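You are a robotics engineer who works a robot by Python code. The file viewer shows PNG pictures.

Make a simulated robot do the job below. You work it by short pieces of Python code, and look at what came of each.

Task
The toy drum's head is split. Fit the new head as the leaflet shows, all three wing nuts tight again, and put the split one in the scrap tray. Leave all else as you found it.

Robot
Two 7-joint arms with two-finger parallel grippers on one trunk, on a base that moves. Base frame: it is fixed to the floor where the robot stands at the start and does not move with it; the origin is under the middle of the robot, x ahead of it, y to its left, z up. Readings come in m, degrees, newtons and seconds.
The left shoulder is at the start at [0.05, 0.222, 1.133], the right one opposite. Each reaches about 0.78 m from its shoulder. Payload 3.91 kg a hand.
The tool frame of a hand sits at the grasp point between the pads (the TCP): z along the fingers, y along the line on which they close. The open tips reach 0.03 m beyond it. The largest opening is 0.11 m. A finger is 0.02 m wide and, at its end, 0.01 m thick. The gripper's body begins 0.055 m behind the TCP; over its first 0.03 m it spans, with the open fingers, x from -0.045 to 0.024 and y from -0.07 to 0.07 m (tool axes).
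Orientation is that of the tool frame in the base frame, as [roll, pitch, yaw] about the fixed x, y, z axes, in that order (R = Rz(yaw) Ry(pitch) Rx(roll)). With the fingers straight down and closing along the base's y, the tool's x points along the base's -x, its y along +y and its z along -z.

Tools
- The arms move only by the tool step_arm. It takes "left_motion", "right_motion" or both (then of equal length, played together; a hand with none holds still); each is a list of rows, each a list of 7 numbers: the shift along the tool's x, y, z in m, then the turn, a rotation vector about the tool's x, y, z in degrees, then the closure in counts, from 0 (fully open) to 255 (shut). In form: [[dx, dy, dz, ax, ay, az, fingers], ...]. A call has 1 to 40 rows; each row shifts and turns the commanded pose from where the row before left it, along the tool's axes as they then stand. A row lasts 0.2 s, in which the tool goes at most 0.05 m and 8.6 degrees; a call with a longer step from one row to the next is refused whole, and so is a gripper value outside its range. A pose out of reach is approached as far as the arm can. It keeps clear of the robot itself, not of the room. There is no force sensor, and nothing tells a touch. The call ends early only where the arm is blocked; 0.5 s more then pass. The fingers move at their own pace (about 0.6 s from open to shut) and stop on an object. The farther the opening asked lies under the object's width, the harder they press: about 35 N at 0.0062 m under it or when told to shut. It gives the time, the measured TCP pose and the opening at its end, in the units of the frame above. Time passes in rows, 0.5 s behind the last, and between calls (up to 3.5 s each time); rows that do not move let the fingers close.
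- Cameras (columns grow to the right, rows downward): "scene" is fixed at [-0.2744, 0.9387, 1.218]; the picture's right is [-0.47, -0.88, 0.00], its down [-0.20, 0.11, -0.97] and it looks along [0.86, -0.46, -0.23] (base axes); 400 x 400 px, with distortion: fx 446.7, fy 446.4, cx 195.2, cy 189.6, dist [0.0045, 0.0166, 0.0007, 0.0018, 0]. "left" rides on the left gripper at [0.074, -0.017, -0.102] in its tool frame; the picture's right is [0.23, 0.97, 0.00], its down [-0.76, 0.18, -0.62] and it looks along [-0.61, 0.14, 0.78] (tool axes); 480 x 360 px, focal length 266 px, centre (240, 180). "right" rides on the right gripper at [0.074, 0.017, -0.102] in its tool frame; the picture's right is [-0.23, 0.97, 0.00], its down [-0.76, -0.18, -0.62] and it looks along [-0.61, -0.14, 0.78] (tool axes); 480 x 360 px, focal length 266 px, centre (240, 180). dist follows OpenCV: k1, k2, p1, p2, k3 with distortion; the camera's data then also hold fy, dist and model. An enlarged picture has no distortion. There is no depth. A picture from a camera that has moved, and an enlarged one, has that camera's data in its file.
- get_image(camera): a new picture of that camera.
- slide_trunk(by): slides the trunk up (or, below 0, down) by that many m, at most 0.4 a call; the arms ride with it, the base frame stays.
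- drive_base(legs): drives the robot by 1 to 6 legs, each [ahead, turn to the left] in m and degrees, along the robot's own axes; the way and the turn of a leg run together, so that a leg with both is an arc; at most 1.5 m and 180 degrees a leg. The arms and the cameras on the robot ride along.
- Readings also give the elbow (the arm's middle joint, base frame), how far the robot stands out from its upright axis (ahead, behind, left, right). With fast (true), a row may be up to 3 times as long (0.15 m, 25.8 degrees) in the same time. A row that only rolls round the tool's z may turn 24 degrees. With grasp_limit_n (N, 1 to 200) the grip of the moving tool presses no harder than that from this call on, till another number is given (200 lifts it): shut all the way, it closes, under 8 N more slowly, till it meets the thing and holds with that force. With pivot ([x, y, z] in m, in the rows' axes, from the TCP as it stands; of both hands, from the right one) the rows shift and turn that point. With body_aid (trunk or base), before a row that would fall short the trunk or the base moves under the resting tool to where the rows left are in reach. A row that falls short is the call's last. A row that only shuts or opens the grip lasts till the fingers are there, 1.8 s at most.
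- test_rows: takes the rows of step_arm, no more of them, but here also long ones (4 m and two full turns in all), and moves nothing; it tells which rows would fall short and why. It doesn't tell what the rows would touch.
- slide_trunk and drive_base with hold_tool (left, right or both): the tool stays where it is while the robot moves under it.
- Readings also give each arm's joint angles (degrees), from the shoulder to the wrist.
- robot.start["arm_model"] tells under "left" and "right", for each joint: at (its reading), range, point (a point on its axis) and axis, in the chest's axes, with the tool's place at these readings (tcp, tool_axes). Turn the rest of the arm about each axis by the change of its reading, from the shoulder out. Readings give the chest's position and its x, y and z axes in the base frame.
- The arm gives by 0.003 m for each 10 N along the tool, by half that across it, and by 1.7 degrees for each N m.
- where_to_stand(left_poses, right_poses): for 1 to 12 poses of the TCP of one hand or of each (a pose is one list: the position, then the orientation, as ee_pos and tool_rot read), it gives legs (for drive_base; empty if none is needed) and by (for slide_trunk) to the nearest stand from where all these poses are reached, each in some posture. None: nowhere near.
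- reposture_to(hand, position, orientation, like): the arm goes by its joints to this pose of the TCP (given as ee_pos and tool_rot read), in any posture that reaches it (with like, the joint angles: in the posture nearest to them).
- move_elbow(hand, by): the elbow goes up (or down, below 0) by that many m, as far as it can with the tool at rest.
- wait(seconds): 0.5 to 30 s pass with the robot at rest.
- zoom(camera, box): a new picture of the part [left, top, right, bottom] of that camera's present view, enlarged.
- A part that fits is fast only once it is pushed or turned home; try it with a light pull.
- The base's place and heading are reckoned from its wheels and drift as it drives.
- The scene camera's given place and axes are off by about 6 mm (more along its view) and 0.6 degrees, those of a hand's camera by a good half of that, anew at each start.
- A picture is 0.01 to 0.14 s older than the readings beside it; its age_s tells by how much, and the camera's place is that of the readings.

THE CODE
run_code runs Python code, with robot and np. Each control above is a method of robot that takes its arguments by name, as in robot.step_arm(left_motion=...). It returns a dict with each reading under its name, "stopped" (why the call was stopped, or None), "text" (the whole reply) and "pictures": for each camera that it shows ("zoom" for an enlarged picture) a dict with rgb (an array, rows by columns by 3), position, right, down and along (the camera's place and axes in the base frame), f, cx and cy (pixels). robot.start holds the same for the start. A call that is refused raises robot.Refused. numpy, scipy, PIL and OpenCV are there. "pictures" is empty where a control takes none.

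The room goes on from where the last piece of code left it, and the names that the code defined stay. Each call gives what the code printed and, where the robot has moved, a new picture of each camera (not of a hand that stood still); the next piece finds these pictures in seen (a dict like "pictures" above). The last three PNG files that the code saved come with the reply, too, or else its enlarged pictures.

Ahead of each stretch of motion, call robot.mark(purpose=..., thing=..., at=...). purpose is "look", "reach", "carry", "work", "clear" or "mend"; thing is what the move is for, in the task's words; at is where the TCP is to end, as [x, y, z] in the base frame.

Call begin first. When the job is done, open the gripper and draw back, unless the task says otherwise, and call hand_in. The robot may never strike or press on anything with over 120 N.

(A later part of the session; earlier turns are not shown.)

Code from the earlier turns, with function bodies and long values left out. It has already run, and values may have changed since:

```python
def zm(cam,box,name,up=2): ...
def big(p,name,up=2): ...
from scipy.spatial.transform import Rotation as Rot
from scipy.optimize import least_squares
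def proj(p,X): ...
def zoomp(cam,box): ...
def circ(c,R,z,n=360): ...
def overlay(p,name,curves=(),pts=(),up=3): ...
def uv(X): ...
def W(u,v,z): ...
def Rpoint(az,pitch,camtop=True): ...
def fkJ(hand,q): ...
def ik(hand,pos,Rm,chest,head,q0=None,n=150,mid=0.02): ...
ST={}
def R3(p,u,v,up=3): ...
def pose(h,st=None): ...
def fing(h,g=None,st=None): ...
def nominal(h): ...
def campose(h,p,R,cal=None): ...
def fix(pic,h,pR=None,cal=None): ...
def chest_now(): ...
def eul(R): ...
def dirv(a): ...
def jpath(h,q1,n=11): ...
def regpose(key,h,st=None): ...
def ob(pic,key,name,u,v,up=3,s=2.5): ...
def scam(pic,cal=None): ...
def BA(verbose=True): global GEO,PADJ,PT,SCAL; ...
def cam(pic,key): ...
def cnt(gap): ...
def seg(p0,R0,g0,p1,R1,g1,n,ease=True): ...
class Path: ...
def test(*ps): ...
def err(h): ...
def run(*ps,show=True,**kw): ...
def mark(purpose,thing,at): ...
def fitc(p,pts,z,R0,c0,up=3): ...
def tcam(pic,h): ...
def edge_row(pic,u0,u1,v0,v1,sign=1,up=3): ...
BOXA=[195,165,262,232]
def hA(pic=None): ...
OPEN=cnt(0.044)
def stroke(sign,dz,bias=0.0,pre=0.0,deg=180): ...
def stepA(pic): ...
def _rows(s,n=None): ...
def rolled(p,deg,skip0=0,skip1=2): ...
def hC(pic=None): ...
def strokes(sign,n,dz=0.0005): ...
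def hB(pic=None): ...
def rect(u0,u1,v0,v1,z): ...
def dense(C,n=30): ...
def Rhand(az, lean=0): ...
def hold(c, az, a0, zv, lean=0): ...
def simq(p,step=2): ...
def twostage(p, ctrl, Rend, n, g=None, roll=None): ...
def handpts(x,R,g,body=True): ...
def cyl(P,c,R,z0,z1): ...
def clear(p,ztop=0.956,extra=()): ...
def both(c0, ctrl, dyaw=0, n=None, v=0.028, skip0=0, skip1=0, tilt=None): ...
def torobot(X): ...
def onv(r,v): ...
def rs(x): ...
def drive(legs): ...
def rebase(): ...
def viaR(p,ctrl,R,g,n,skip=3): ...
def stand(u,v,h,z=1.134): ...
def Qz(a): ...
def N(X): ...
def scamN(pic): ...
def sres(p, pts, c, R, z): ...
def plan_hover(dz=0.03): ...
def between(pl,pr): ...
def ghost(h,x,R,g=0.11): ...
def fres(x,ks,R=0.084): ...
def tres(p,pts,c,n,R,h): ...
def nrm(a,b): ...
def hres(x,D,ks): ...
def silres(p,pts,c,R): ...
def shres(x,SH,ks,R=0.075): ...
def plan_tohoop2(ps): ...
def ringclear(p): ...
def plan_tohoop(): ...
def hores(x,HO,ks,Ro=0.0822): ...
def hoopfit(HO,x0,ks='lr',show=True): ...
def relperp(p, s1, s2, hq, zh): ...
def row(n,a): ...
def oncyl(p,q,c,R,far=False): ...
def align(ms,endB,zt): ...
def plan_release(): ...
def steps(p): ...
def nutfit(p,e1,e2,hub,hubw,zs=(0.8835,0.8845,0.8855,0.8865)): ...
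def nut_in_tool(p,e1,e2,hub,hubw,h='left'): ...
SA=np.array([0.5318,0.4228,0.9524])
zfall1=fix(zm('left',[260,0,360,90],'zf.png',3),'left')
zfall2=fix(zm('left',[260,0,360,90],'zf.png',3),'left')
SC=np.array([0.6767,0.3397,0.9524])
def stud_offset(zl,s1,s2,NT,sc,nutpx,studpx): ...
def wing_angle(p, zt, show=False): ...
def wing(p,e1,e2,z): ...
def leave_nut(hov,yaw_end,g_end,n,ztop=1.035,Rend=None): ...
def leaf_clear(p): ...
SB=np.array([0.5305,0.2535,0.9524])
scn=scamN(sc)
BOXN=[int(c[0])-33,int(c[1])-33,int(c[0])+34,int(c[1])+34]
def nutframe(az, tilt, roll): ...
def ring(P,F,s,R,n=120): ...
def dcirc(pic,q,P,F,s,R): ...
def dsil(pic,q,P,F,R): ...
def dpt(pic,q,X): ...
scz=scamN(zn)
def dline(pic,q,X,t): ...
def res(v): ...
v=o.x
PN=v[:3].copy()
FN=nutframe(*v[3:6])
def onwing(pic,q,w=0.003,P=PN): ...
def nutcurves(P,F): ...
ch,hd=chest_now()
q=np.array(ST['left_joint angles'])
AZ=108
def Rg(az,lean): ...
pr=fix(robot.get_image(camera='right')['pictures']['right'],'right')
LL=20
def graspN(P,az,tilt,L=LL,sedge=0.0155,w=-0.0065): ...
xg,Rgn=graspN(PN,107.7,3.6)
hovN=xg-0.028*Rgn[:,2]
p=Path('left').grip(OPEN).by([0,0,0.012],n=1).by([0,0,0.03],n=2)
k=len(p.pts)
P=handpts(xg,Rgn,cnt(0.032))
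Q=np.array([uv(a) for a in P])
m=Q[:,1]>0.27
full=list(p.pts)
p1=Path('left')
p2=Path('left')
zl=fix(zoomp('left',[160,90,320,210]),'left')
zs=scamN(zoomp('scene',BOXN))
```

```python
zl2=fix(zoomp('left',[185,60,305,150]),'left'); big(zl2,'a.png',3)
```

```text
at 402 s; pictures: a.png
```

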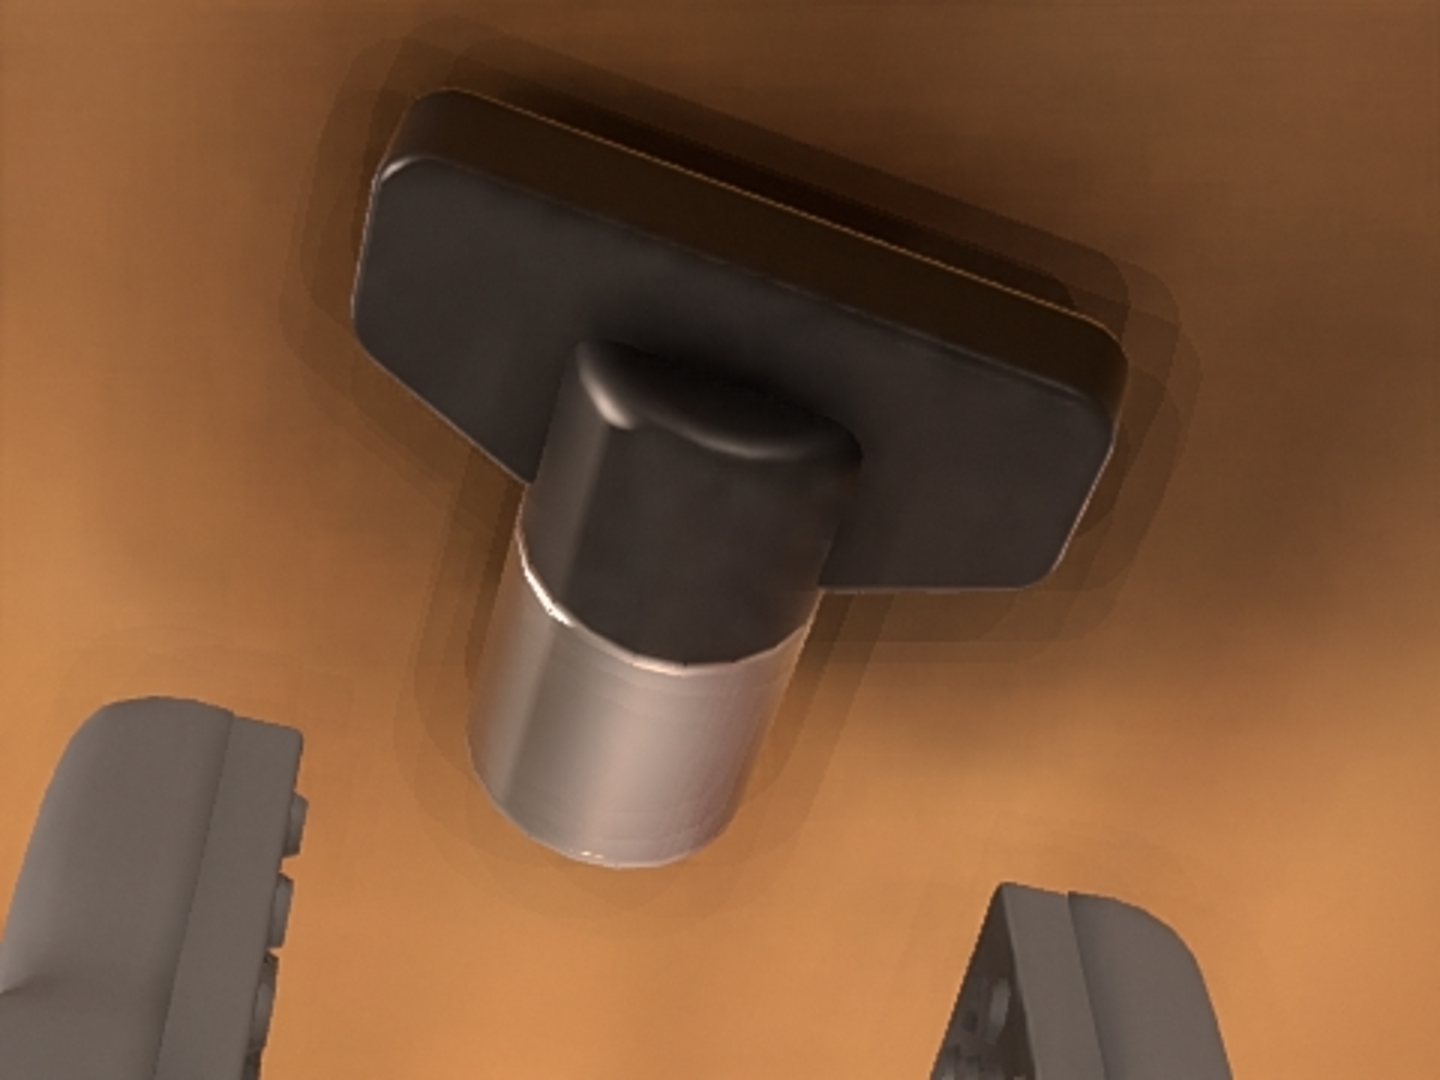

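```python
x,R=pose('left'); gp=ST['left_finger_gap']; F_=fing('left')
far=F_[0] if np.linalg.norm(proj(zs,F_[0][1]+v[8:11])[0]*3-[481,427])<40 else F_[1]
def res2(u):
    P=u[:3]; F=nutframe(*u[3:6]); R=u[18]; sr,sh=u[6:8]; Ps=P+u[8:11]; st=u[11]; P2=P+u[12:15]; P1=P+u[15:18]; r=[]
    r+=[dsil(zl2,q,P,F,R) for q in [(470,705),(515,535),(750,775),(808,625)]]
    r+=[dcirc(zl2,q,P,F,0,R) for q in [(490,795),(550,848),(625,867),(700,850)]]
    r+=[dcirc(zl2,q,P,F,sr,R) for q in [(545,605),(600,648),(680,672),(750,663)]]
    r+=[dline(zl2,q,P+F@[st,0,0.0028],F[:,1]) for q in [(460,160),(1060,390)]]
    r+=[dline(zl2,q,P+F@[st,0,-0.0028],F[:,1]) for q in [(480,95),(1070,312)]]
    r+=list(dpt(zfall2,(425,420),P2))+list(dpt(zfall1,(380,320),P1))
    r+=[dsil(zfall2,q,P2,F,R) for q in [(530,212),(862,408),(332,605),(655,778)]]
    r+=[dsil(zfall1,q,P1,F,R) for q in [(465,132),(765,305),(298,492),(590,643)]]
    r+=[dcirc(zfall2,q,P2,F,0,R) for q in [(525,340),(485,430),(420,530),(410,345),(355,460)]]
    r+=[dcirc(zfall2,q,P2,F,sr,R) for q in [(835,535),(803,605),(765,665),(715,740)]]
    r+=[dcirc(zfall2,q,P2,F,sh,R) for q in [(1100,680),(1060,765),(1000,845)]]
    r+=[dsil(scz,q,Ps,F,R) for q in [(600,545),(690,497),(690,668),(755,630)]]
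    r+=[dcirc(scz,q,Ps,F,0,R) for q in [(712,495),(748,517),(773,575),(766,615)]]
    r+=[dcirc(scz,q,Ps,F,sr,R) for q in [(625,547),(655,570),(678,615)]]
    r+=[dline(zfall2,q,P2+F@[st,0,0.0028],F[:,1]) for q in [(1345,450),(965,1078)]]
    r+=[dline(scz,q,Ps+F@[st,0,0.0028],F[:,1]) for q in [(400,600),(610,722)]]
    r+=[dline(scz,q,Ps+F@[st,0,-0.0028],F[:,1]) for q in [(490,700),(612,766)]]
    r+=list(dpt(zs,(477,408),far[1]+u[8:11]))+list(dpt(zs,(588,290),far[2]+u[8:11]))
    r+=list(u[8:11]*20)+list(u[12:18]*50)
    return np.array(r)
u0=np.r_[v,np.zeros(6),0.0078]
o=least_squares(res2,u0,x_scale=[1e-3]*3+[1]*3+[1e-3]*13); u=o.x; print(u.round(4)); print(o.fun.round(2))
PN2=u[:3].copy(); FN=nutframe(*u[3:6])
for q in [(528,483),(362,350),(820,592),(1040,585)]: print(q,onwing(zl2,q,P=PN2))
overlay(zl2,'a.png',nutcurves(PN2,FN)+fing('left'))
print('lowest',[c[:,2].min().round(4) for c in nutcurves(PN2,FN)])
```

```text
[  0.398    0.4904   0.8573 107.4492   3.7165  -8.8096   0.0152   0.0286   0.0064  -0.0065  -0.0042   0.0351   0.0016   0.0012   0.0016  -0.0007
   0.0017   0.0013   0.0078]
[ 0.06 -0.04 -0.02  0.12 -0.28 -0.1  -0.09 -0.09  0.11  0.11  0.08 -0.05  0.47 -0.17  0.03 -0.19 -0.02 -0.2  -0.04  0.06 -0.17 -0.03 -0.03  0.02
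 -0.12 -0.12 -0.06  0.17  0.13 -0.2  -0.16 -0.09  0.17 -0.05 -0.06  0.02  0.02  0.08 -0.27  0.05 -0.03 -0.02 -0.09 -0.1   0.22  0.06  0.21  0.31
 -0.04 -0.21  0.11  0.   -0.14  0.05 -0.08  0.16  0.06  0.09 -0.45  0.09  0.13  0.04  0.14  0.07  0.19  0.13 -0.13 -0.08  0.08  0.06  0.08 -0.04
  0.09  0.06]
(528, 483) [19.4  7.6  3. ]
(362, 350) [23.8 16.8  3. ]
(820, 592) [19.  -7.8  3. ]
(1040, 585) [ 24.  -17.8   3. ]
lowest [np.float64(0.8496), np.float64(0.8486), np.float64(0.8477), np.float64(0.8552), np.float64(0.8493)]
at 402 s; pictures: a.png
```

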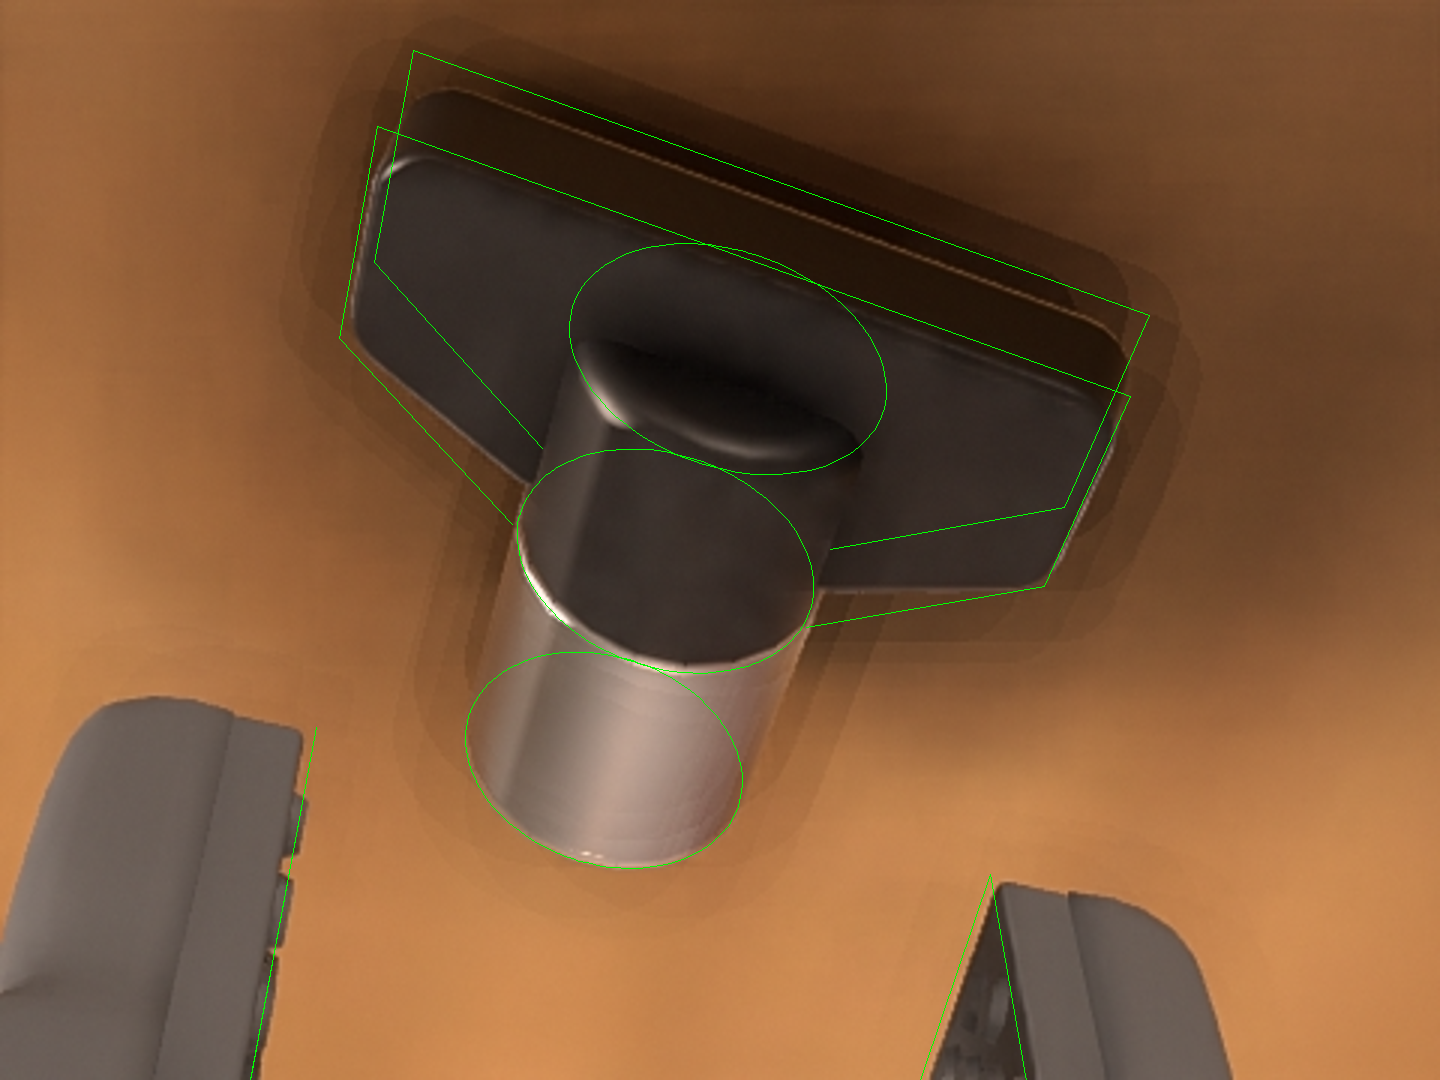

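```python
xg,Rgn2=graspN(PN2,107.5,3.7,sedge=0.0166,w=-0.0062); print(xg.round(4), handpts(xg,Rgn,cnt(0.032))[:,2].min())
e=err('left')[0]/1000
p=Path('left').to(xg-e,Rgn,g=cnt(0.028),n=4); run(p)
def nut_vs_finger():
    x,R=pose('left'); F=nutframe(107.45,3.7,0); print('P+',(1000*F.T@(x+R@[0.01,0,0.03]-PN2)).round(1),'P-',(1000*F.T@(x+R@[-0.01,0,0.03]-PN2)).round(1))
nut_vs_finger()
zl=fix(zoomp('left',[180,90,300,180]),'left'); overlay(zl,'a.png',nutcurves(PN2,FN)[:2]+fing('left'))
zs=scamN(zoomp('scene',BOXN)); overlay(zs,'b.png',nutcurves(PN2+u[8:11],FN)[:2]+[c+u[8:11] for c in fing('left')])
```

```text
[0.3934 0.505  0.8818] 0.8503230710734115
t 403.1 trunk 1.1307
  left [0.3935, 0.5044, 0.8823] [-179.9, 24.0, 107.7] gap 0.0279 err [ 0.2 -2.3 -1. ] [-0.4 -0.  -0. ] q [71.6, 91.7, -86.4, 102.0, 112.2, -71.3, -83.9]
  right [0.522, 0.2424, 0.9023] [179.6, -68.3, 59.8] gap 0.016 err [ 0.9  0.7 -0.9] [ 0.2 -0.3 -0.5] q [89.5, 6.2, -122.5, 114.2, -5.2, -60.8, -68.0]
P+ [12.1  0.1 -5.8] P- [-6.7  0.   1.2]
at 403 s; pictures: scene, left, a.png, b.png
```

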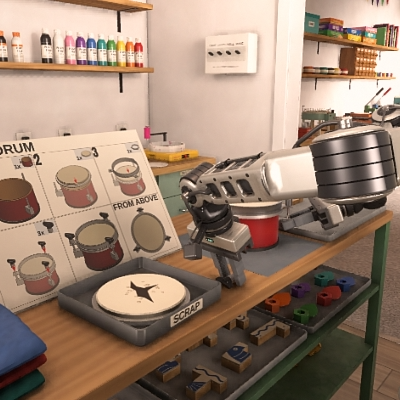

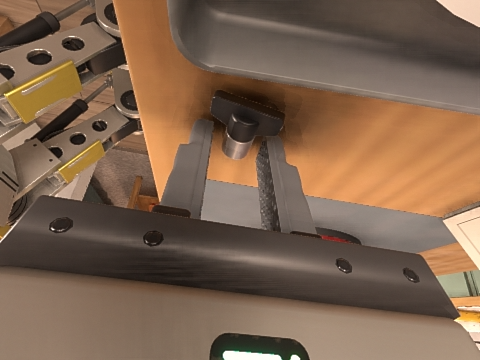

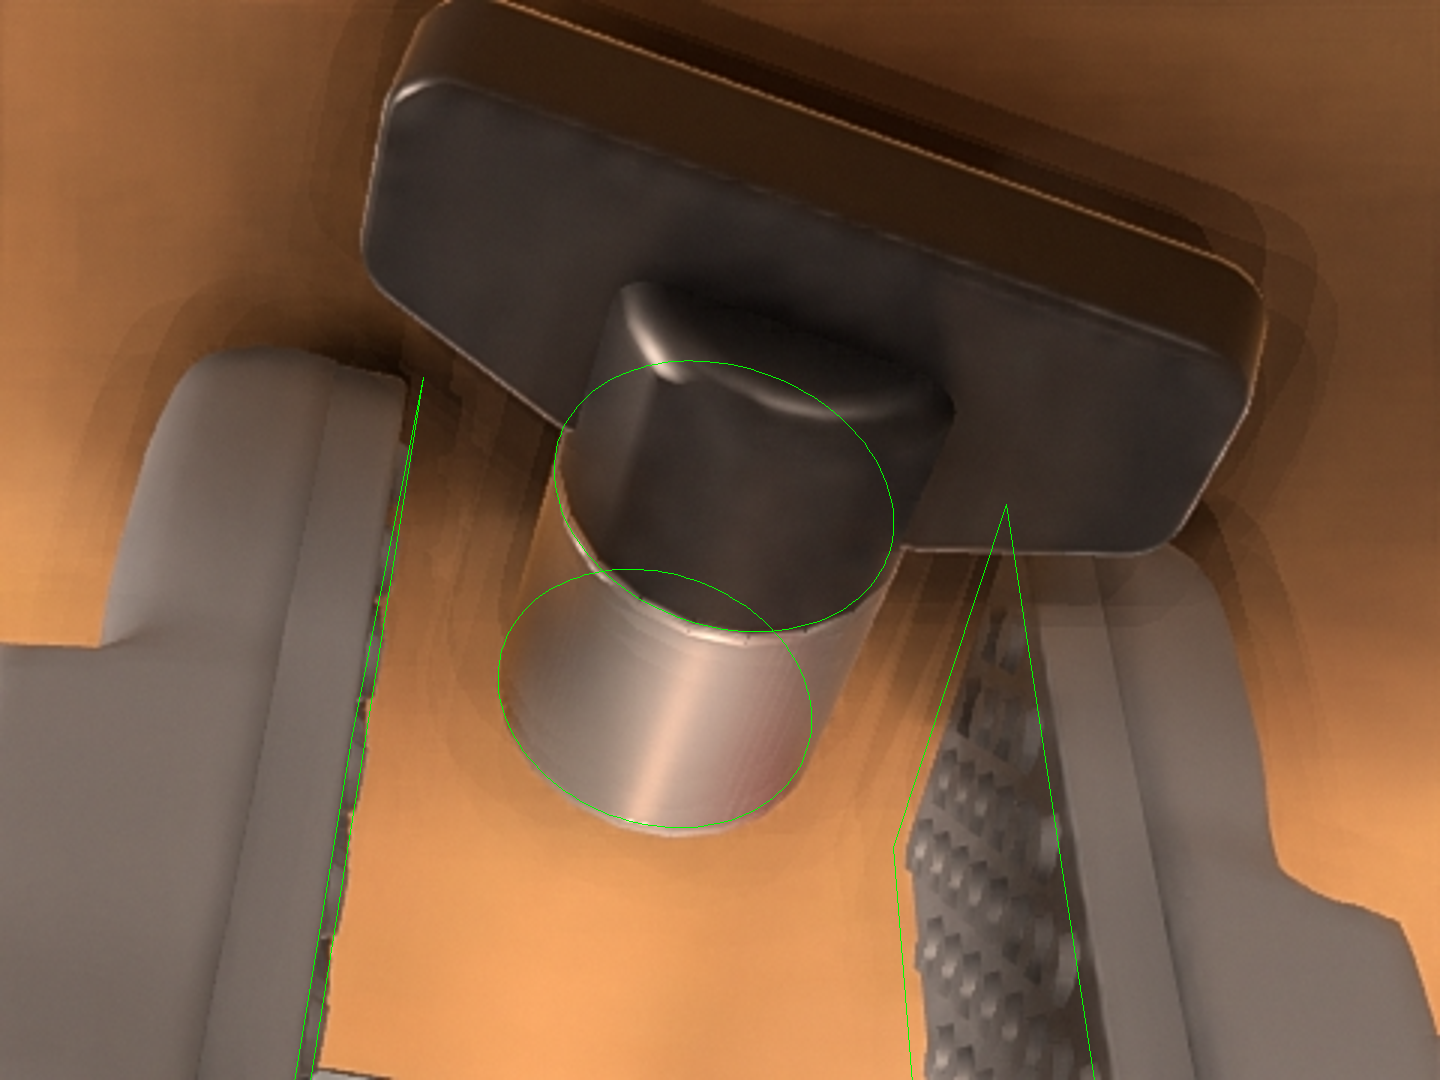

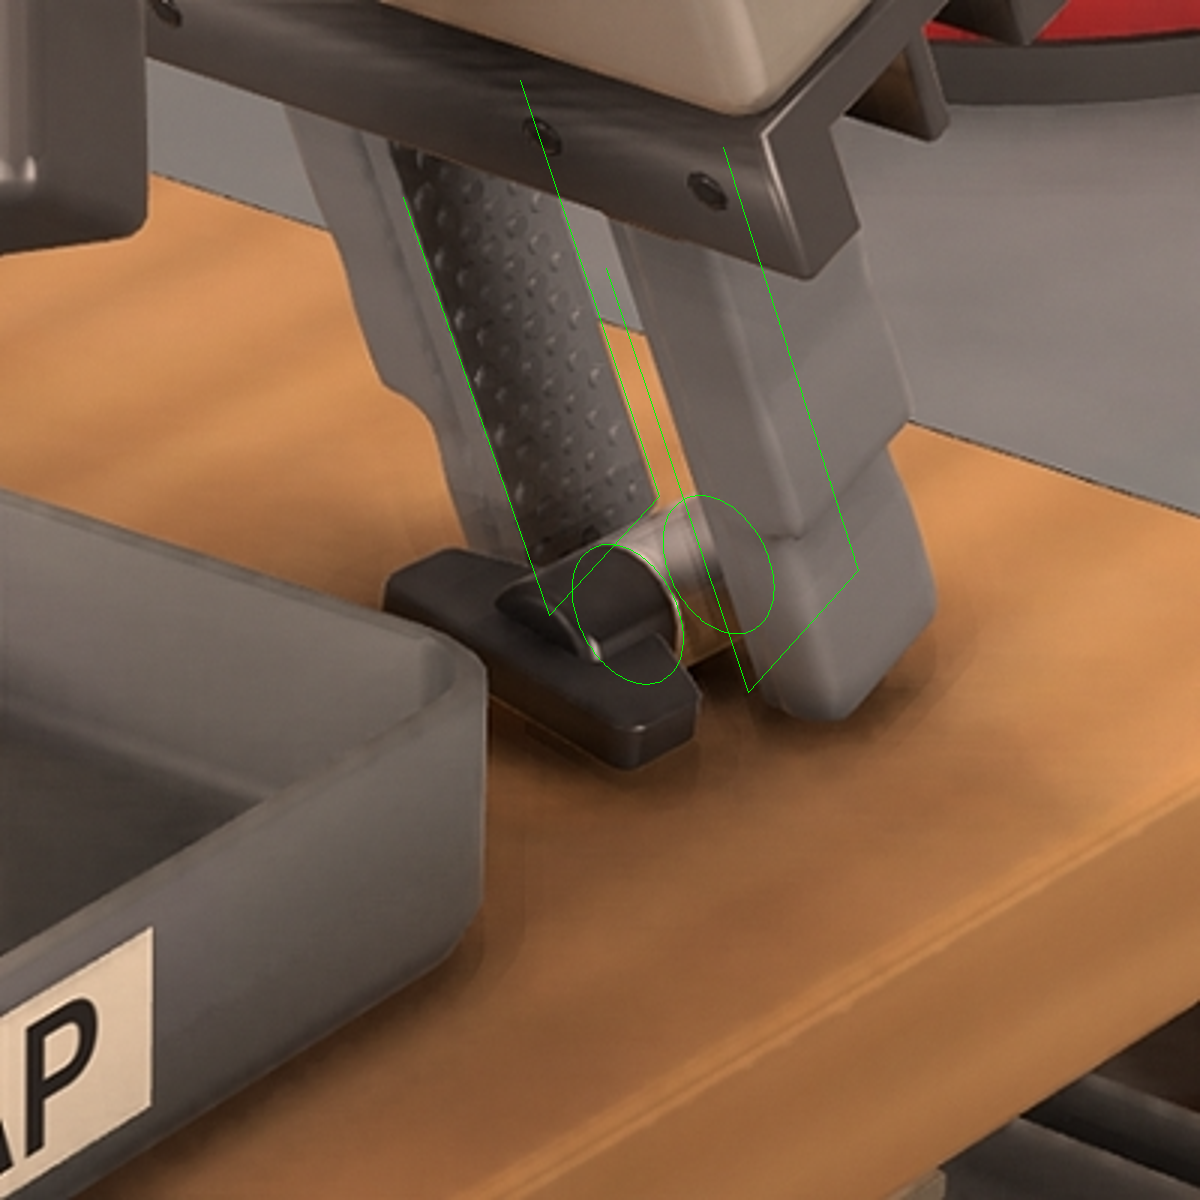

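```python
run(Path('left').grip(255),grasp_limit_n=6)
nut_vs_finger()
zl=fix(zoomp('left',[180,90,300,180]),'left'); overlay(zl,'a.png',nutcurves(PN2,FN)[:2]+fing('left'))
zs=scamN(zoomp('scene',BOXN)); overlay(zs,'b.png',nutcurves(PN2+u[8:11],FN)[:2])
```

```text
t 404.5 trunk 1.1307
  left [0.3937, 0.5041, 0.8823] [-179.8, 24.0, 107.7] gap 0.0154 err [ 0.4 -2.6 -1. ] [-0.4  0.1 -0.1] q [71.6, 91.7, -86.4, 102.1, 112.1, -71.3, -83.8]
  right [0.522, 0.2424, 0.9023] [179.6, -68.3, 59.8] gap 0.016 err [ 0.9  0.7 -0.9] [ 0.2 -0.3 -0.5] q [89.5, 6.2, -122.5, 114.2, -5.2, -60.8, -67.9]
P+ [11.7  0.1 -5.8] P- [-7.1 -0.   1.2]
at 405 s; pictures: scene, left, a.png, b.png
```

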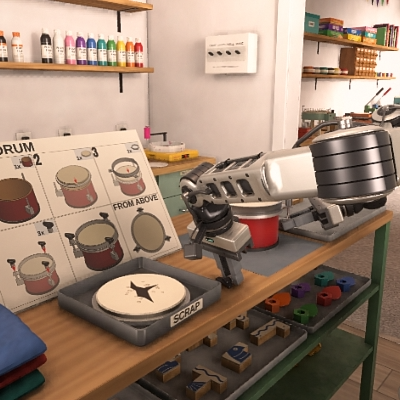

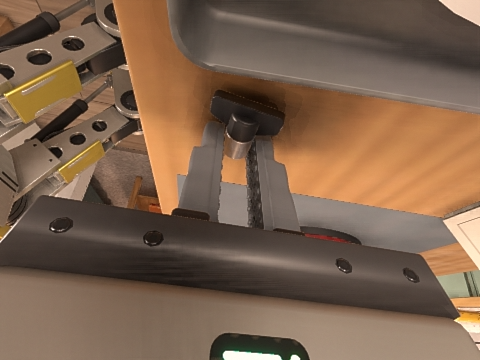

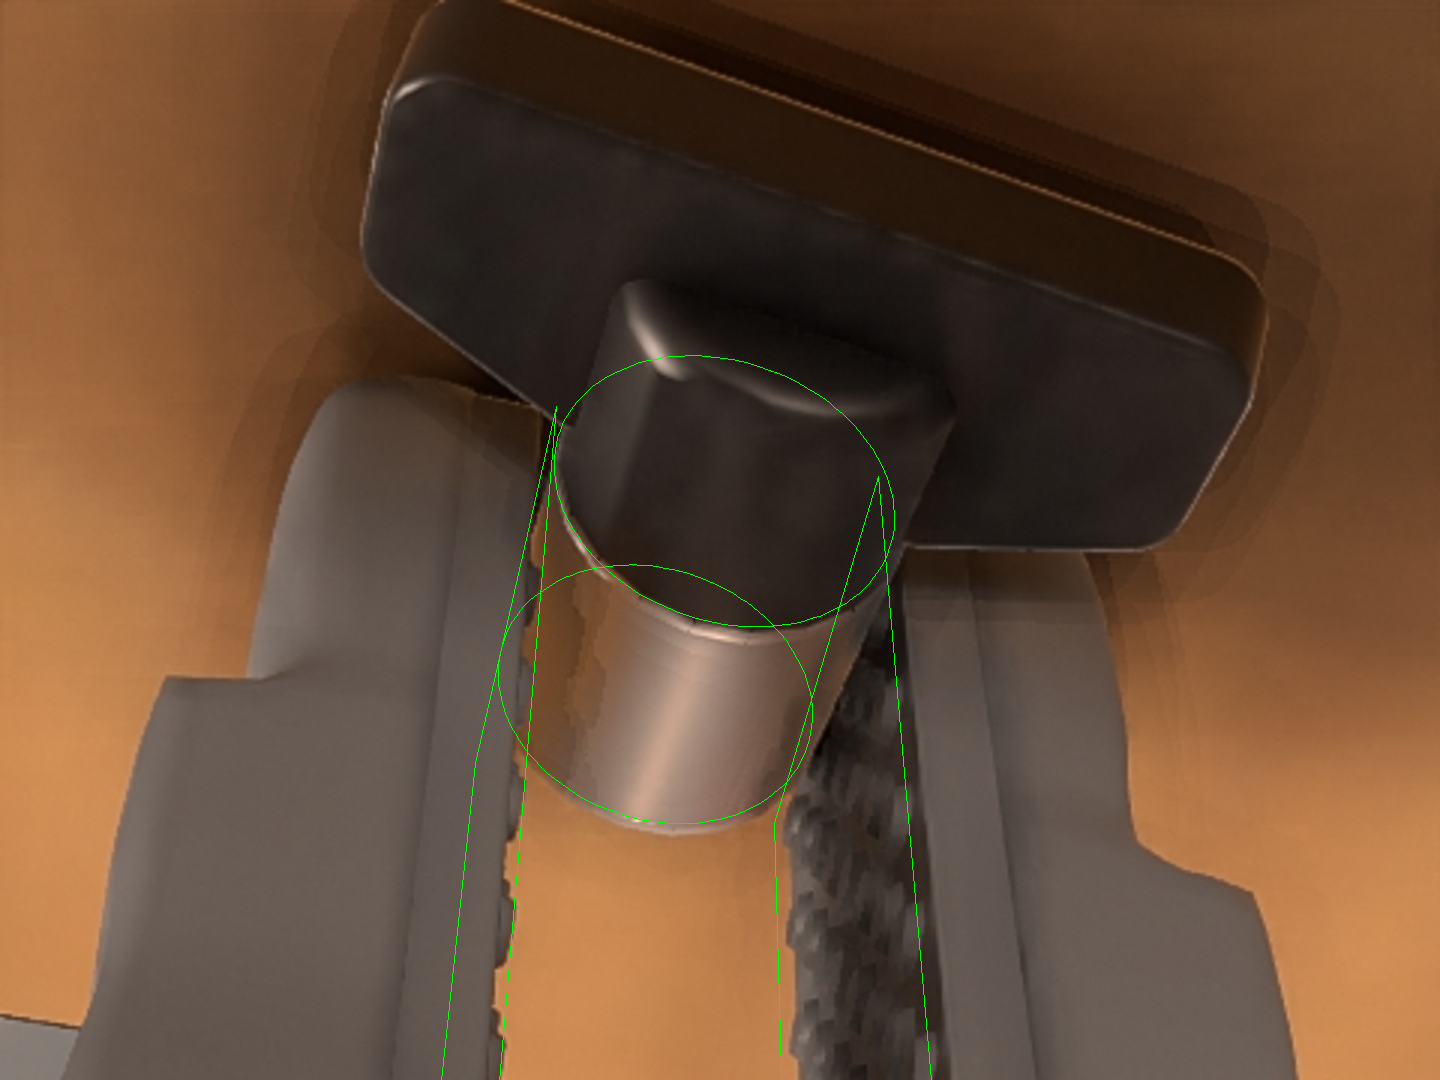

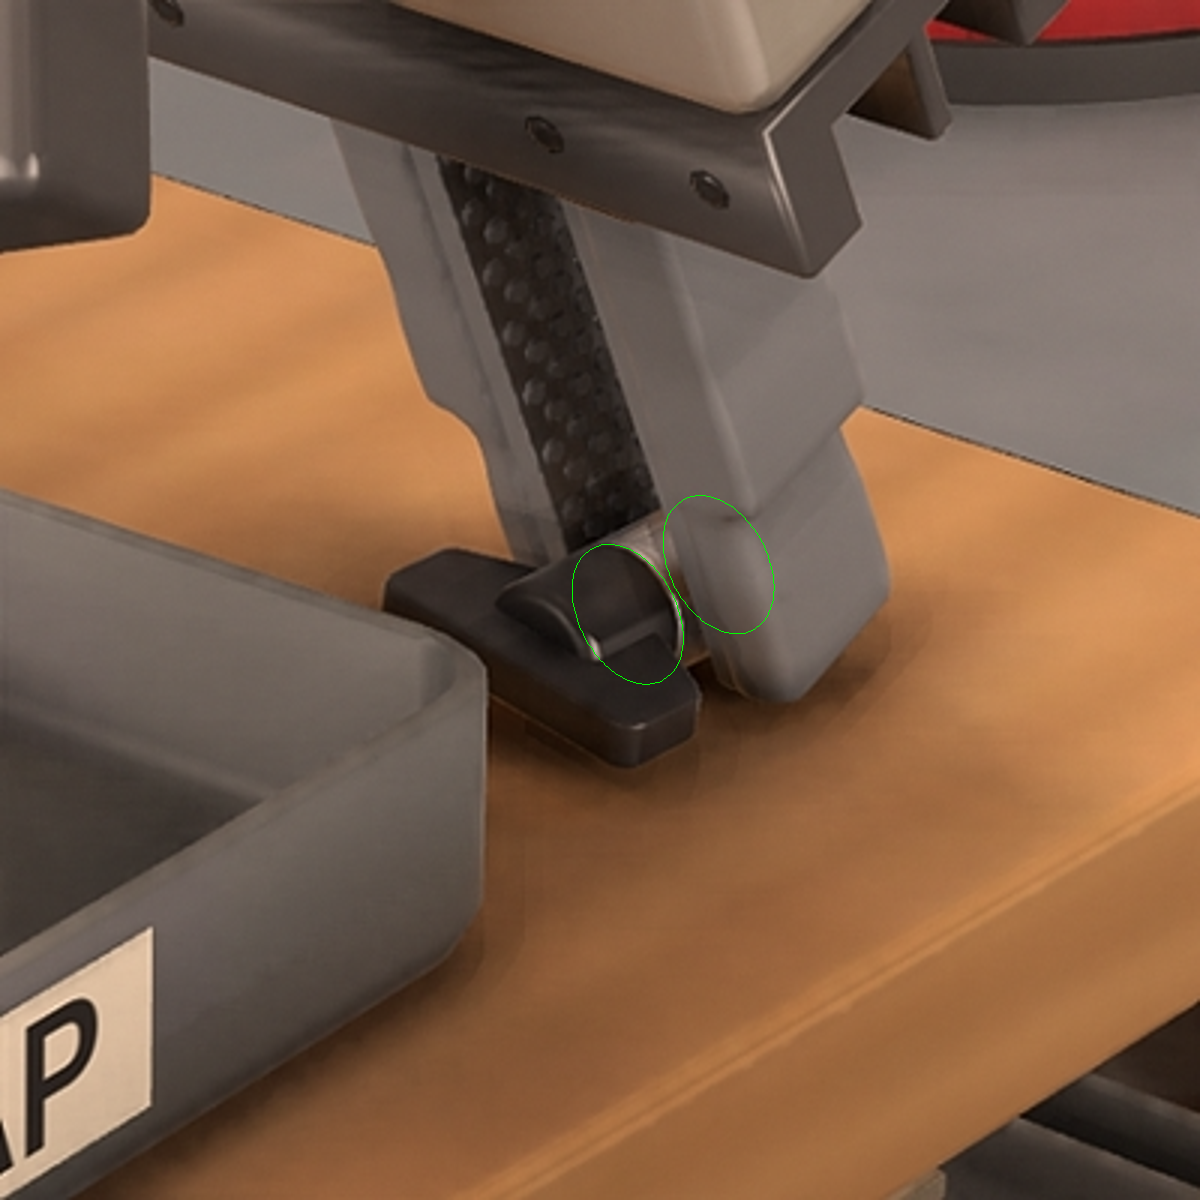

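```python
zl_before=zl; xb,Rb=pose('left')
NB=Rb.T@(PN2-xb); NS=Rb.T@FN[:,0]; print('bore end in tool',NB*1000,'axis in tool',NS, np.degrees(np.arctan2(-NS[2],NS[0])))
run(Path('left').grip(255).by([0,0,0.02],n=3),grasp_limit_n=20)
zl=fix(zoomp('left',[180,90,300,180]),'left'); x,R=pose('left'); overlay(zl,'a.png',nutcurves(x+R@NB,R@Rb.T@FN)[:2])
zs=scamN(zoomp('scene',BOXN)); overlay(zs,'b.png',nutcurves(x+R@NB+u[8:11],R@Rb.T@FN)[:2])
```

```text
bore end in tool [-2.9827  0.0021 28.6454] axis in tool [ 0.938   0.0032 -0.3467] 20.284162318025825
t 405.7 trunk 1.1307
  left [0.3938, 0.5047, 0.9009] [-179.8, 24.0, 107.8] gap 0.015 err [ 0.5 -2.  -2.4] [-0.4  0.1  0. ] q [73.0, 92.5, -84.1, 102.8, 112.5, -74.7, -82.4]
  right [0.522, 0.2424, 0.9023] [179.6, -68.3, 59.8] gap 0.016 err [ 0.9  0.7 -0.9] [ 0.2 -0.3 -0.5] q [89.5, 6.2, -122.5, 114.2, -5.2, -60.8, -68.0]
at 406 s; pictures: scene, left, a.png, b.png
```

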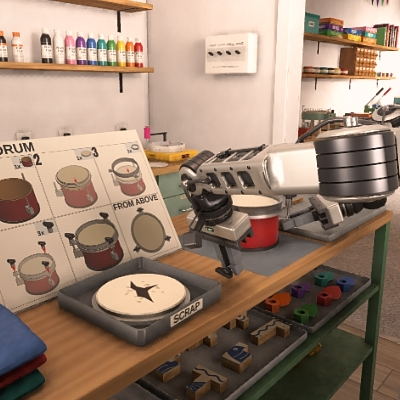

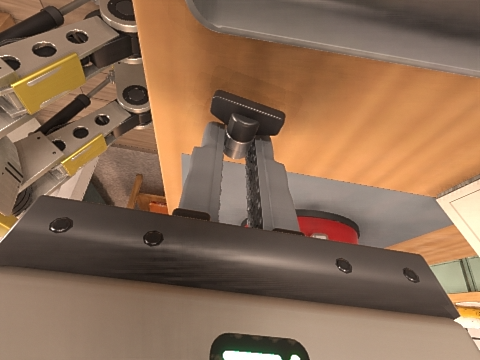

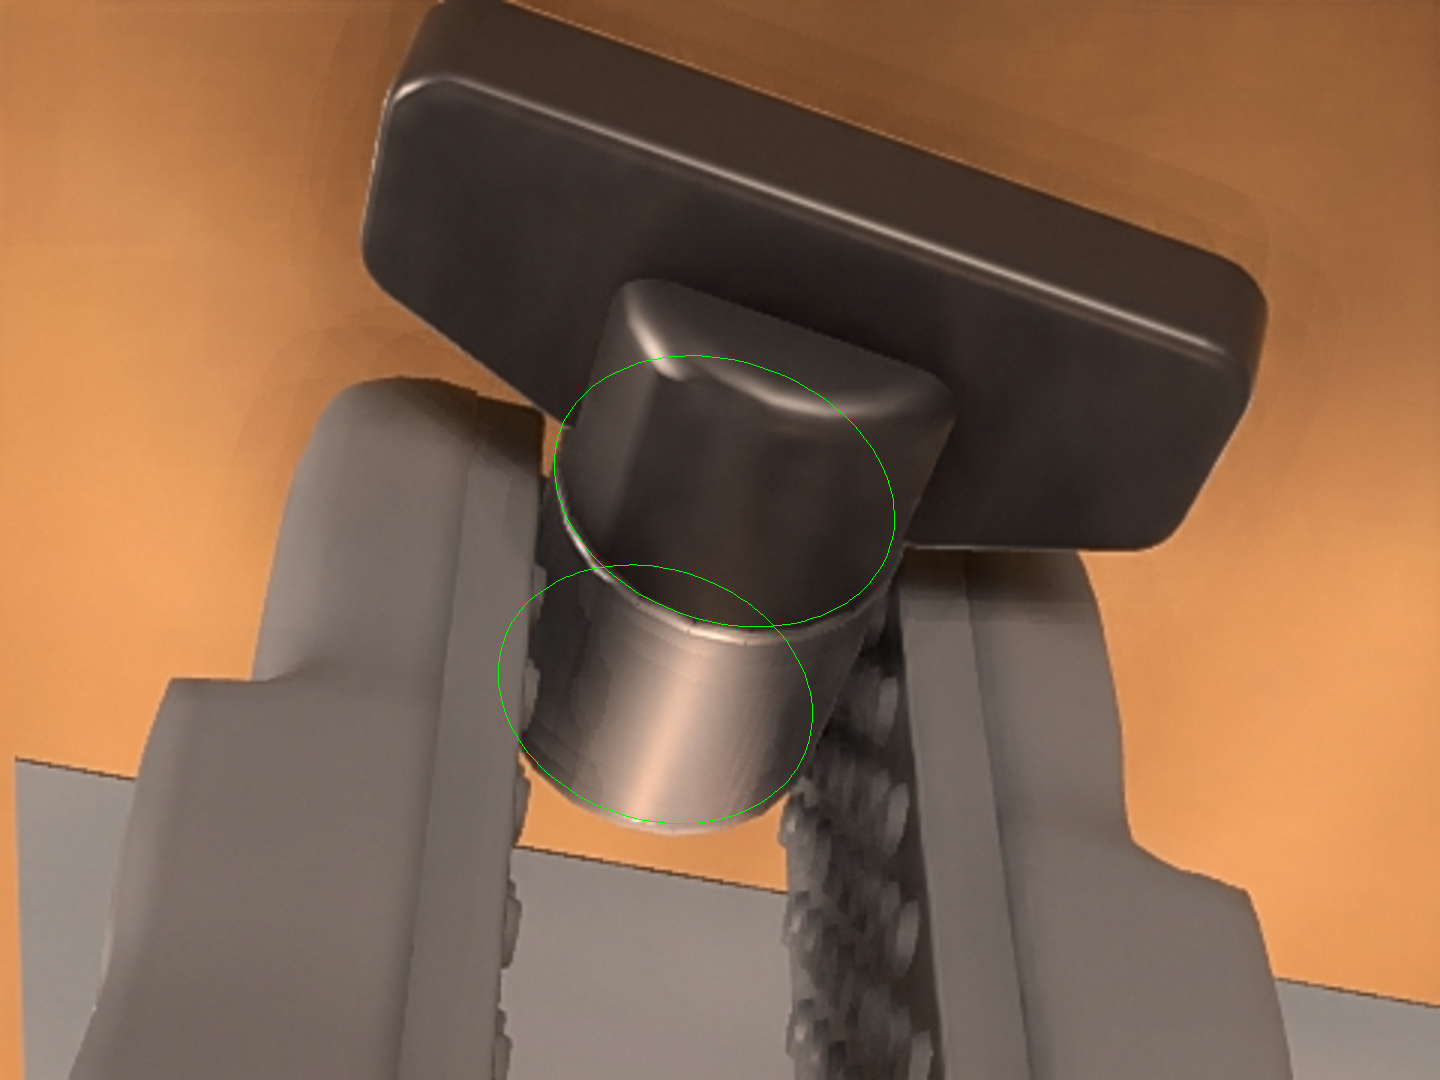

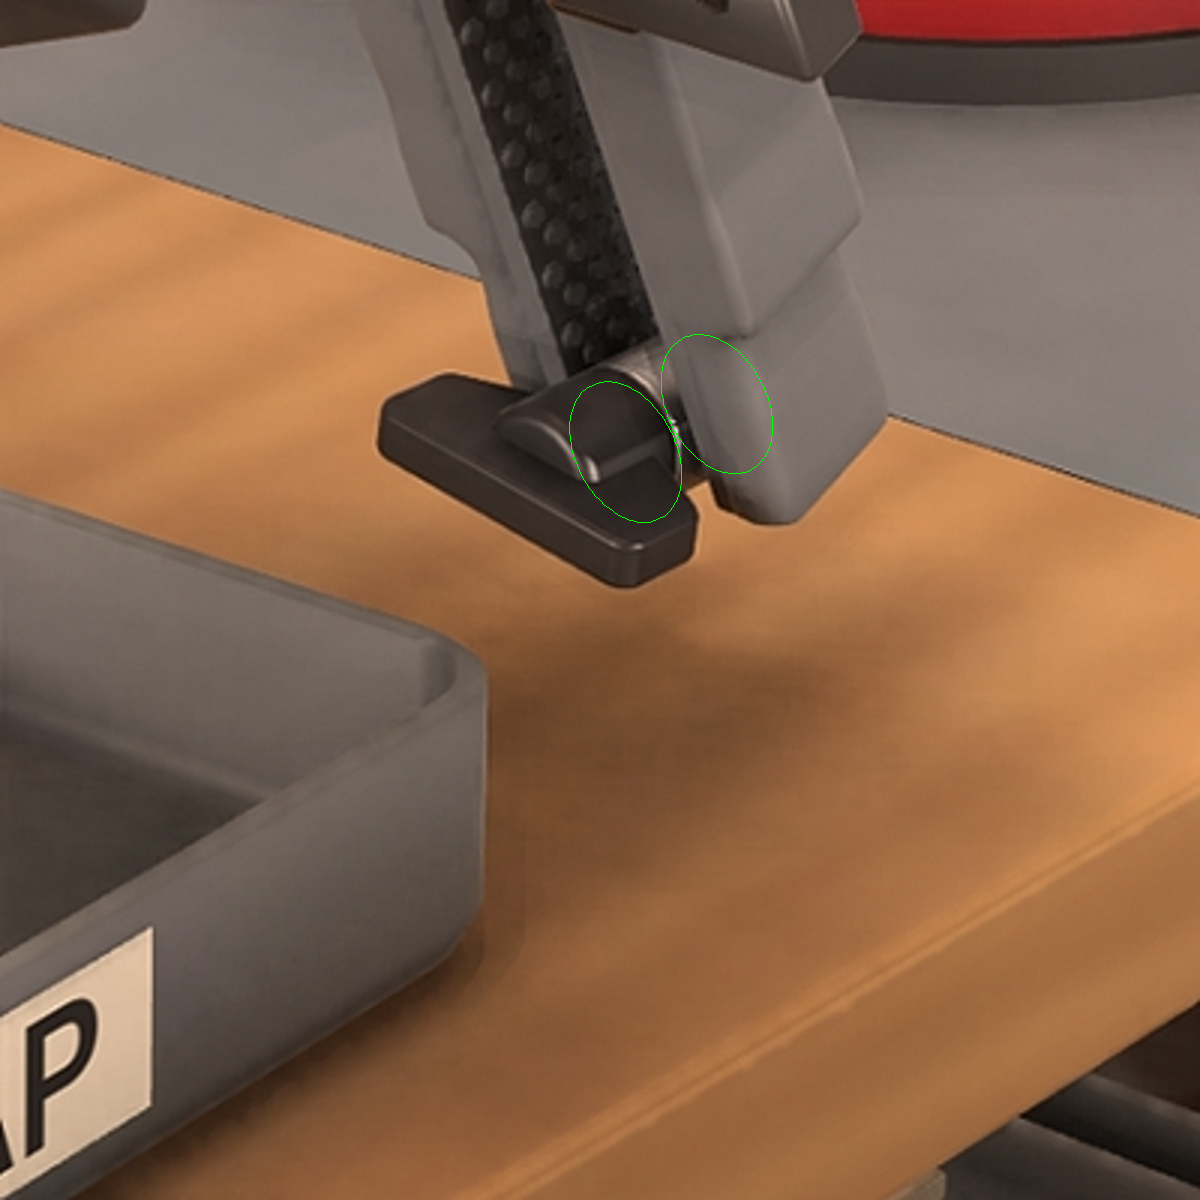

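```python
NB=np.array([-0.0034,0,0.0283]); PIT=20.3
def atA(az,gap,S=SA):
    R=Rpoint(az,PIT); return np.r_[S[:2],0.9524+gap]-R@NB,R
def los_clear(x,R,tgt):
    o=scn['position']; t=np.linspace(0.012,0.3,300); d=(o-tgt)/np.linalg.norm(o-tgt); Q=(tgt+t[:,None]*d-x)@R
    def box(lo,hi): return np.linalg.norm(np.maximum(np.maximum(np.array(lo)-Q,Q-np.array(hi)),0),axis=1).min()
    return [round(1000*b) for b in (box([-0.045,-0.072,-0.115],[0.024,0.072,-0.055]),box([-0.01,-0.022,-0.055],[0.01,0.022,0.03]))]
for az in (275,280,285,290,300):
    print(az,[los_clear(*atA(az,g),np.r_[SA[:2],0.952]) for g in (0.03,0.02,0.014,0.005)])
def carry(az,gap):
    xe,Re=atA(az,gap); p=Path('left'); R0=p.R; n1,n2=9,8; n=n1+n2
    p.via([p.p+[0,0,0.07],np.r_[0.43,0.50,1.02],xe+[-0.03,0.03,0.035],xe+[0,0,0.02],xe],n=n)
    Rrel=R0.T@Re; roll=-177.0
    # choose the roll so that what is left is a pure tilt
    f=lambda a: Rot.from_matrix((R0@Qz(a[0])).T@Re).as_rotvec()[2]
    roll=least_squares(f,[roll]).x[0]; R1=R0@Qz(roll); rv=Rot.from_matrix(R1.T@Re).as_rotvec()
    for i in range(n):
        Ri=R0@Qz(roll*(i+1)/n1) if i<n1 else R1@Rot.from_rotvec(rv*min(1,(i+1-n1)/(n2-1))).as_matrix()
        p.pts[i]=(p.pts[i][0],Ri,255)
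    p.R=Re; print('roll',roll,'tilt',np.degrees(np.linalg.norm(rv))); return p
for az in (282,):
    p=carry(az,0.016); print(steps(p)); print(clear(p,0.957,[(SB,0.019,0.94,0.975),(SC,0.019,0.94,0.975)])); print(leaf_clear(p)); simq(p,2); r=test(p)
```

```text
275 [[27, 21], [24, 11], [22, 6], [20, 0]]
280 [[17, 21], [15, 12], [13, 6], [11, 0]]
285 [[8, 22], [5, 12], [4, 7], [2, 0]]
290 [[0, 22], [0, 13], [0, 7], [0, 0]]
300 [[0, 22], [0, 13], [0, 7], [0, 0]]
roll -175.74617285788003 tilt 46.24744407819463
[(8, np.float64(19.5)), (10, np.float64(19.5)), (11, np.float64(19.5)), (13, np.float64(19.5)), (14, np.float64(19.5)), (15, np.float64(19.5)), (16, np.float64(19.5)), (16, np.float64(19.5)), (16, np.float64(19.5)), (16, np.float64(6.6)), (16, np.float64(6.6)), (15, np.float64(6.6)), (14, np.float64(6.6)), (13, np.float64(6.6)), (11, np.float64(6.6)), (10, np.float64(6.6)), (7, np.float64(0.0))]
[116, 127, 124, 118, 112, 107, 100, 89, 78, 68, 58, 48, 37, 27, 20, 15, 8]
[150, 146, 151, 164, 183, 181, 165, 154, 149, 137, 124, 110, 97, 84, 72, 61, 57]
0 [ 71.  93. -81. 103. 113. -76. -63.] 0.0 tip [0.397 0.495 0.883] r 0.24 cam [0.331 0.61  0.98 ] elb [0.089 0.535 1.133]
2 [ 69.  93. -75. 103. 113. -79. -22.] 0.0 tip [0.4   0.495 0.904] r 0.238 cam [0.301 0.565 1.015] elb [0.089 0.535 1.135]
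4 [ 68.  92. -69. 103. 114. -84.  20.] 0.0 tip [0.408 0.493 0.929] r 0.23 cam [0.314 0.511 1.062] elb [0.095 0.536 1.135]
6 [ 68.  89. -63. 101. 113. -89.  63.] 0.0 tip [0.425 0.488 0.954] r 0.214 cam [0.37  0.469 1.107] elb [0.112 0.54  1.13 ]
8 [ 70.  83. -60.  98. 111. -93. 106.] 0.0 tip [0.451 0.479 0.971] r 0.19 cam [0.451 0.457 1.134] elb [0.14  0.543 1.121]
10 [ 68.  78. -58.  89. 121. -92. 102.] 0.0 tip [0.48  0.461 0.982] r 0.158 cam [0.473 0.476 1.145] elb [0.165 0.543 1.11 ]
12 [ 63.  72. -56.  81. 131. -92.  97.] 0.0 tip [0.506 0.443 0.985] r 0.127 cam [0.493 0.494 1.14 ] elb [0.188 0.541 1.093]
14 [ 56.  67. -51.  73. 139. -92.  93.] 0.0 tip [0.525 0.427 0.982] r 0.103 cam [0.506 0.512 1.121] elb [0.207 0.534 1.068]
16 [ 50.  62. -44.  69. 140. -94.  91.] 0.0 tip [0.532 0.42  0.971] r 0.094 cam [0.511 0.52  1.099] elb [0.217 0.526 1.045]
17 rows: every row is in reach
at 406 s; pictures: scene
```

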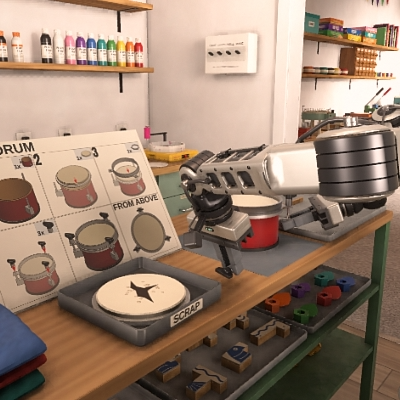

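```python
mark('carry','tipped wing nut to stud A',atA(282,-0.005)[0]); run(p)
x,R=pose('left'); print('nut axis',(R@NS).round(4),'bore',(x+R@NB).round(4))
zl=fix(zoomp('left',[170,100,310,205]),'left'); overlay(zl,'a.png',nutcurves(x+R@NB,R@Rb.T@FN)[:2]+[circ(SA,0.0025,0.9524),circ(SA,0.0025,0.9395)])
zs=zm('scene',BOXA,'b.png',3)
```

```text
Traceback (most recent call last):
  File "code165", line 2, in <module>
    mark('carry','tipped wing nut to stud A',atA(282,-0.005)[0]); run(p)
                                                                  ~~~^^^
  File "code25", line 48, in run
    r=robot.step_arm(**{k:v[i:i+40] for k,v in rows.items()},**kw); upd(r,False)
Refused: row 1 steps farther than a row can; nothing moved
at 406 s; pictures: scene
```

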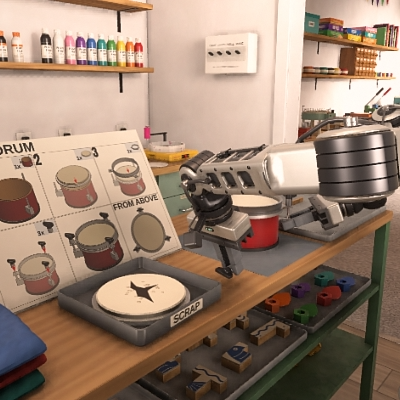

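```python
xe,Re=atA(282,0.016); p=Path('left'); R0=p.R; n=24
p.via([p.p+[0,0,0.08],np.r_[0.43,0.50,1.02],xe+[-0.03,0.03,0.035],xe+[0,0,0.025],xe],n=n)
roll=-175.746; rv=Rot.from_matrix(Re@(R0@Qz(roll)).T).as_rotvec()
for i in range(n):
    s=min(1,(i+1)/(n-1)); t=np.clip((s-0.15)/0.85,0,1)
    p.pts[i]=(p.pts[i][0],Rot.from_rotvec(rv*t).as_matrix()@R0@Qz(roll*s),255)
p.R=Re
print(steps(p)); print(clear(p,0.957,[(SB,0.019,0.94,0.975),(SC,0.019,0.94,0.975)])); print(leaf_clear(p))
print('lowest',[round(handpts(*q)[:,2].min(),3) for q in p.pts]); simq(p,3); r=test(p)
```

```text
[(5, np.float64(7.6)), (6, np.float64(7.6)), (7, np.float64(7.6)), (8, np.float64(7.8)), (9, np.float64(8.0)), (10, np.float64(8.0)), (10, np.float64(8.0)), (11, np.float64(8.0)), (11, np.float64(8.0)), (11, np.float64(8.0)), (12, np.float64(8.0)), (12, np.float64(8.0)), (12, np.float64(8.0)), (12, np.float64(8.0)), (11, np.float64(8.0)), (11, np.float64(8.0)), (11, np.float64(8.0)), (10, np.float64(8.0)), (10, np.float64(8.0)), (9, np.float64(8.0)), (8, np.float64(8.0)), (7, np.float64(8.0)), (6, np.float64(8.0)), (5, np.float64(0.0))]
[105, 113, 122, 125, 123, 120, 115, 109, 103, 97, 90, 84, 77, 71, 63, 56, 49, 42, 35, 28, 23, 18, 13, 8]
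[149, 154, 153, 152, 152, 152, 153, 154, 154, 155, 155, 155, 155, 156, 156, 141, 125, 111, 97, 85, 74, 66, 60, 57]
lowest [np.float64(0.877), np.float64(0.882), np.float64(0.889), np.float64(0.897), np.float64(0.906), np.float64(0.915), np.float64(0.925), np.float64(0.935), np.float64(0.945), np.float64(0.954), np.float64(0.963), np.float64(0.969), np.float64(0.973), np.float64(0.976), np.float64(0.977), np.float64(0.973), np.float64(0.97), np.float64(0.968), np.float64(0.966), np.float64(0.965), np.float64(0.964), np.float64(0.963), np.float64(0.963), np.float64(0.958)]
0 [ 71.  93. -81. 103. 113. -76. -75.] 0.0 tip [0.397 0.495 0.881] r 0.24 cam [0.346 0.619 0.976] elb [0.089 0.535 1.133]
3 [ 66.  94. -73. 103. 115. -79. -51.] 0.0 tip [0.399 0.494 0.903] r 0.238 cam [0.32  0.601 0.999] elb [0.089 0.535 1.136]
6 [ 64.  92. -67.  98. 123. -84. -31.] 0.0 tip [0.407 0.489 0.932] r 0.228 cam [0.309 0.581 1.026] elb [0.095 0.536 1.135]
9 [ 62.  89. -61.  92. 128. -89.  -8.] 0.0 tip [0.426 0.481 0.962] r 0.209 cam [0.32  0.557 1.06 ] elb [0.112 0.54  1.127]
12 [ 61.  82. -56.  86. 132. -92.  17.] 0.0 tip [0.454 0.469 0.982] r 0.18 cam [0.353 0.534 1.092] elb [0.14  0.543 1.113]
15 [ 59.  76. -53.  81. 135. -93.  41.] 0.0 tip [0.486 0.453 0.99 ] r 0.147 cam [0.4   0.517 1.114] elb [0.17  0.542 1.095]
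18 [ 56.  69. -49.  75. 137. -94.  64.] 0.0 tip [0.512 0.436 0.989] r 0.118 cam [0.451 0.51  1.122] elb [0.196 0.537 1.074]
21 [ 51.  64. -44.  71. 139. -94.  85.] 0.0 tip [0.53  0.423 0.981] r 0.098 cam [0.498 0.515 1.112] elb [0.214 0.529 1.051]
23 [ 48.  61. -40.  69. 138. -95.  92.] 0.0 tip [0.532 0.42  0.971] r 0.094 cam [0.511 0.52  1.099] elb [0.218 0.524 1.037]
24 rows: every row is in reach
at 406 s; pictures: scene
```

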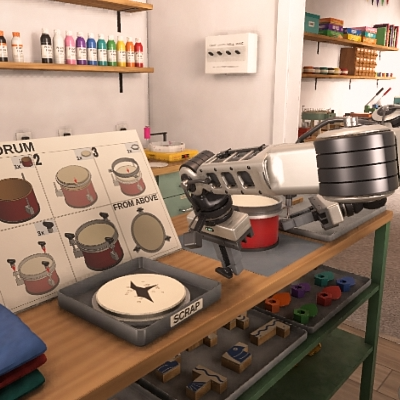

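```python
run(p)
x,R=pose('left'); print('nut axis',(R@NS).round(4),'bore',(x+R@NB).round(4))
zl=fix(zoomp('left',[170,100,310,205]),'left'); overlay(zl,'a.png',nutcurves(x+R@NB,R@Rb.T@FN)[:2]+[circ(SA,0.0025,0.9524),circ(SA,0.0025,0.9395)])
zs=zm('scene',BOXA,'b.png',3)
```

```text
t 411.0 trunk 1.1331
  left [0.5267, 0.4462, 0.9801] [179.8, -70.3, -78.2] gap 0.015 err [ 0.2 -1.4 -1.3] [-0.6 -0.1 -0.4] q [74.8, 66.6, -85.0, 68.3, 158.1, -88.0, 79.5]
  right [0.522, 0.2424, 0.9023] [179.5, -68.3, 59.8] gap 0.0159 err [ 0.9  0.7 -0.9] [ 0.2 -0.3 -0.6] q [89.3, 6.1, -122.7, 114.0, -5.5, -60.9, -67.8]
nut axis [-0.004   0.0096  0.9999] bore [0.5318 0.4212 0.9674]
at 411 s; pictures: scene, left, a.png, b.png
```

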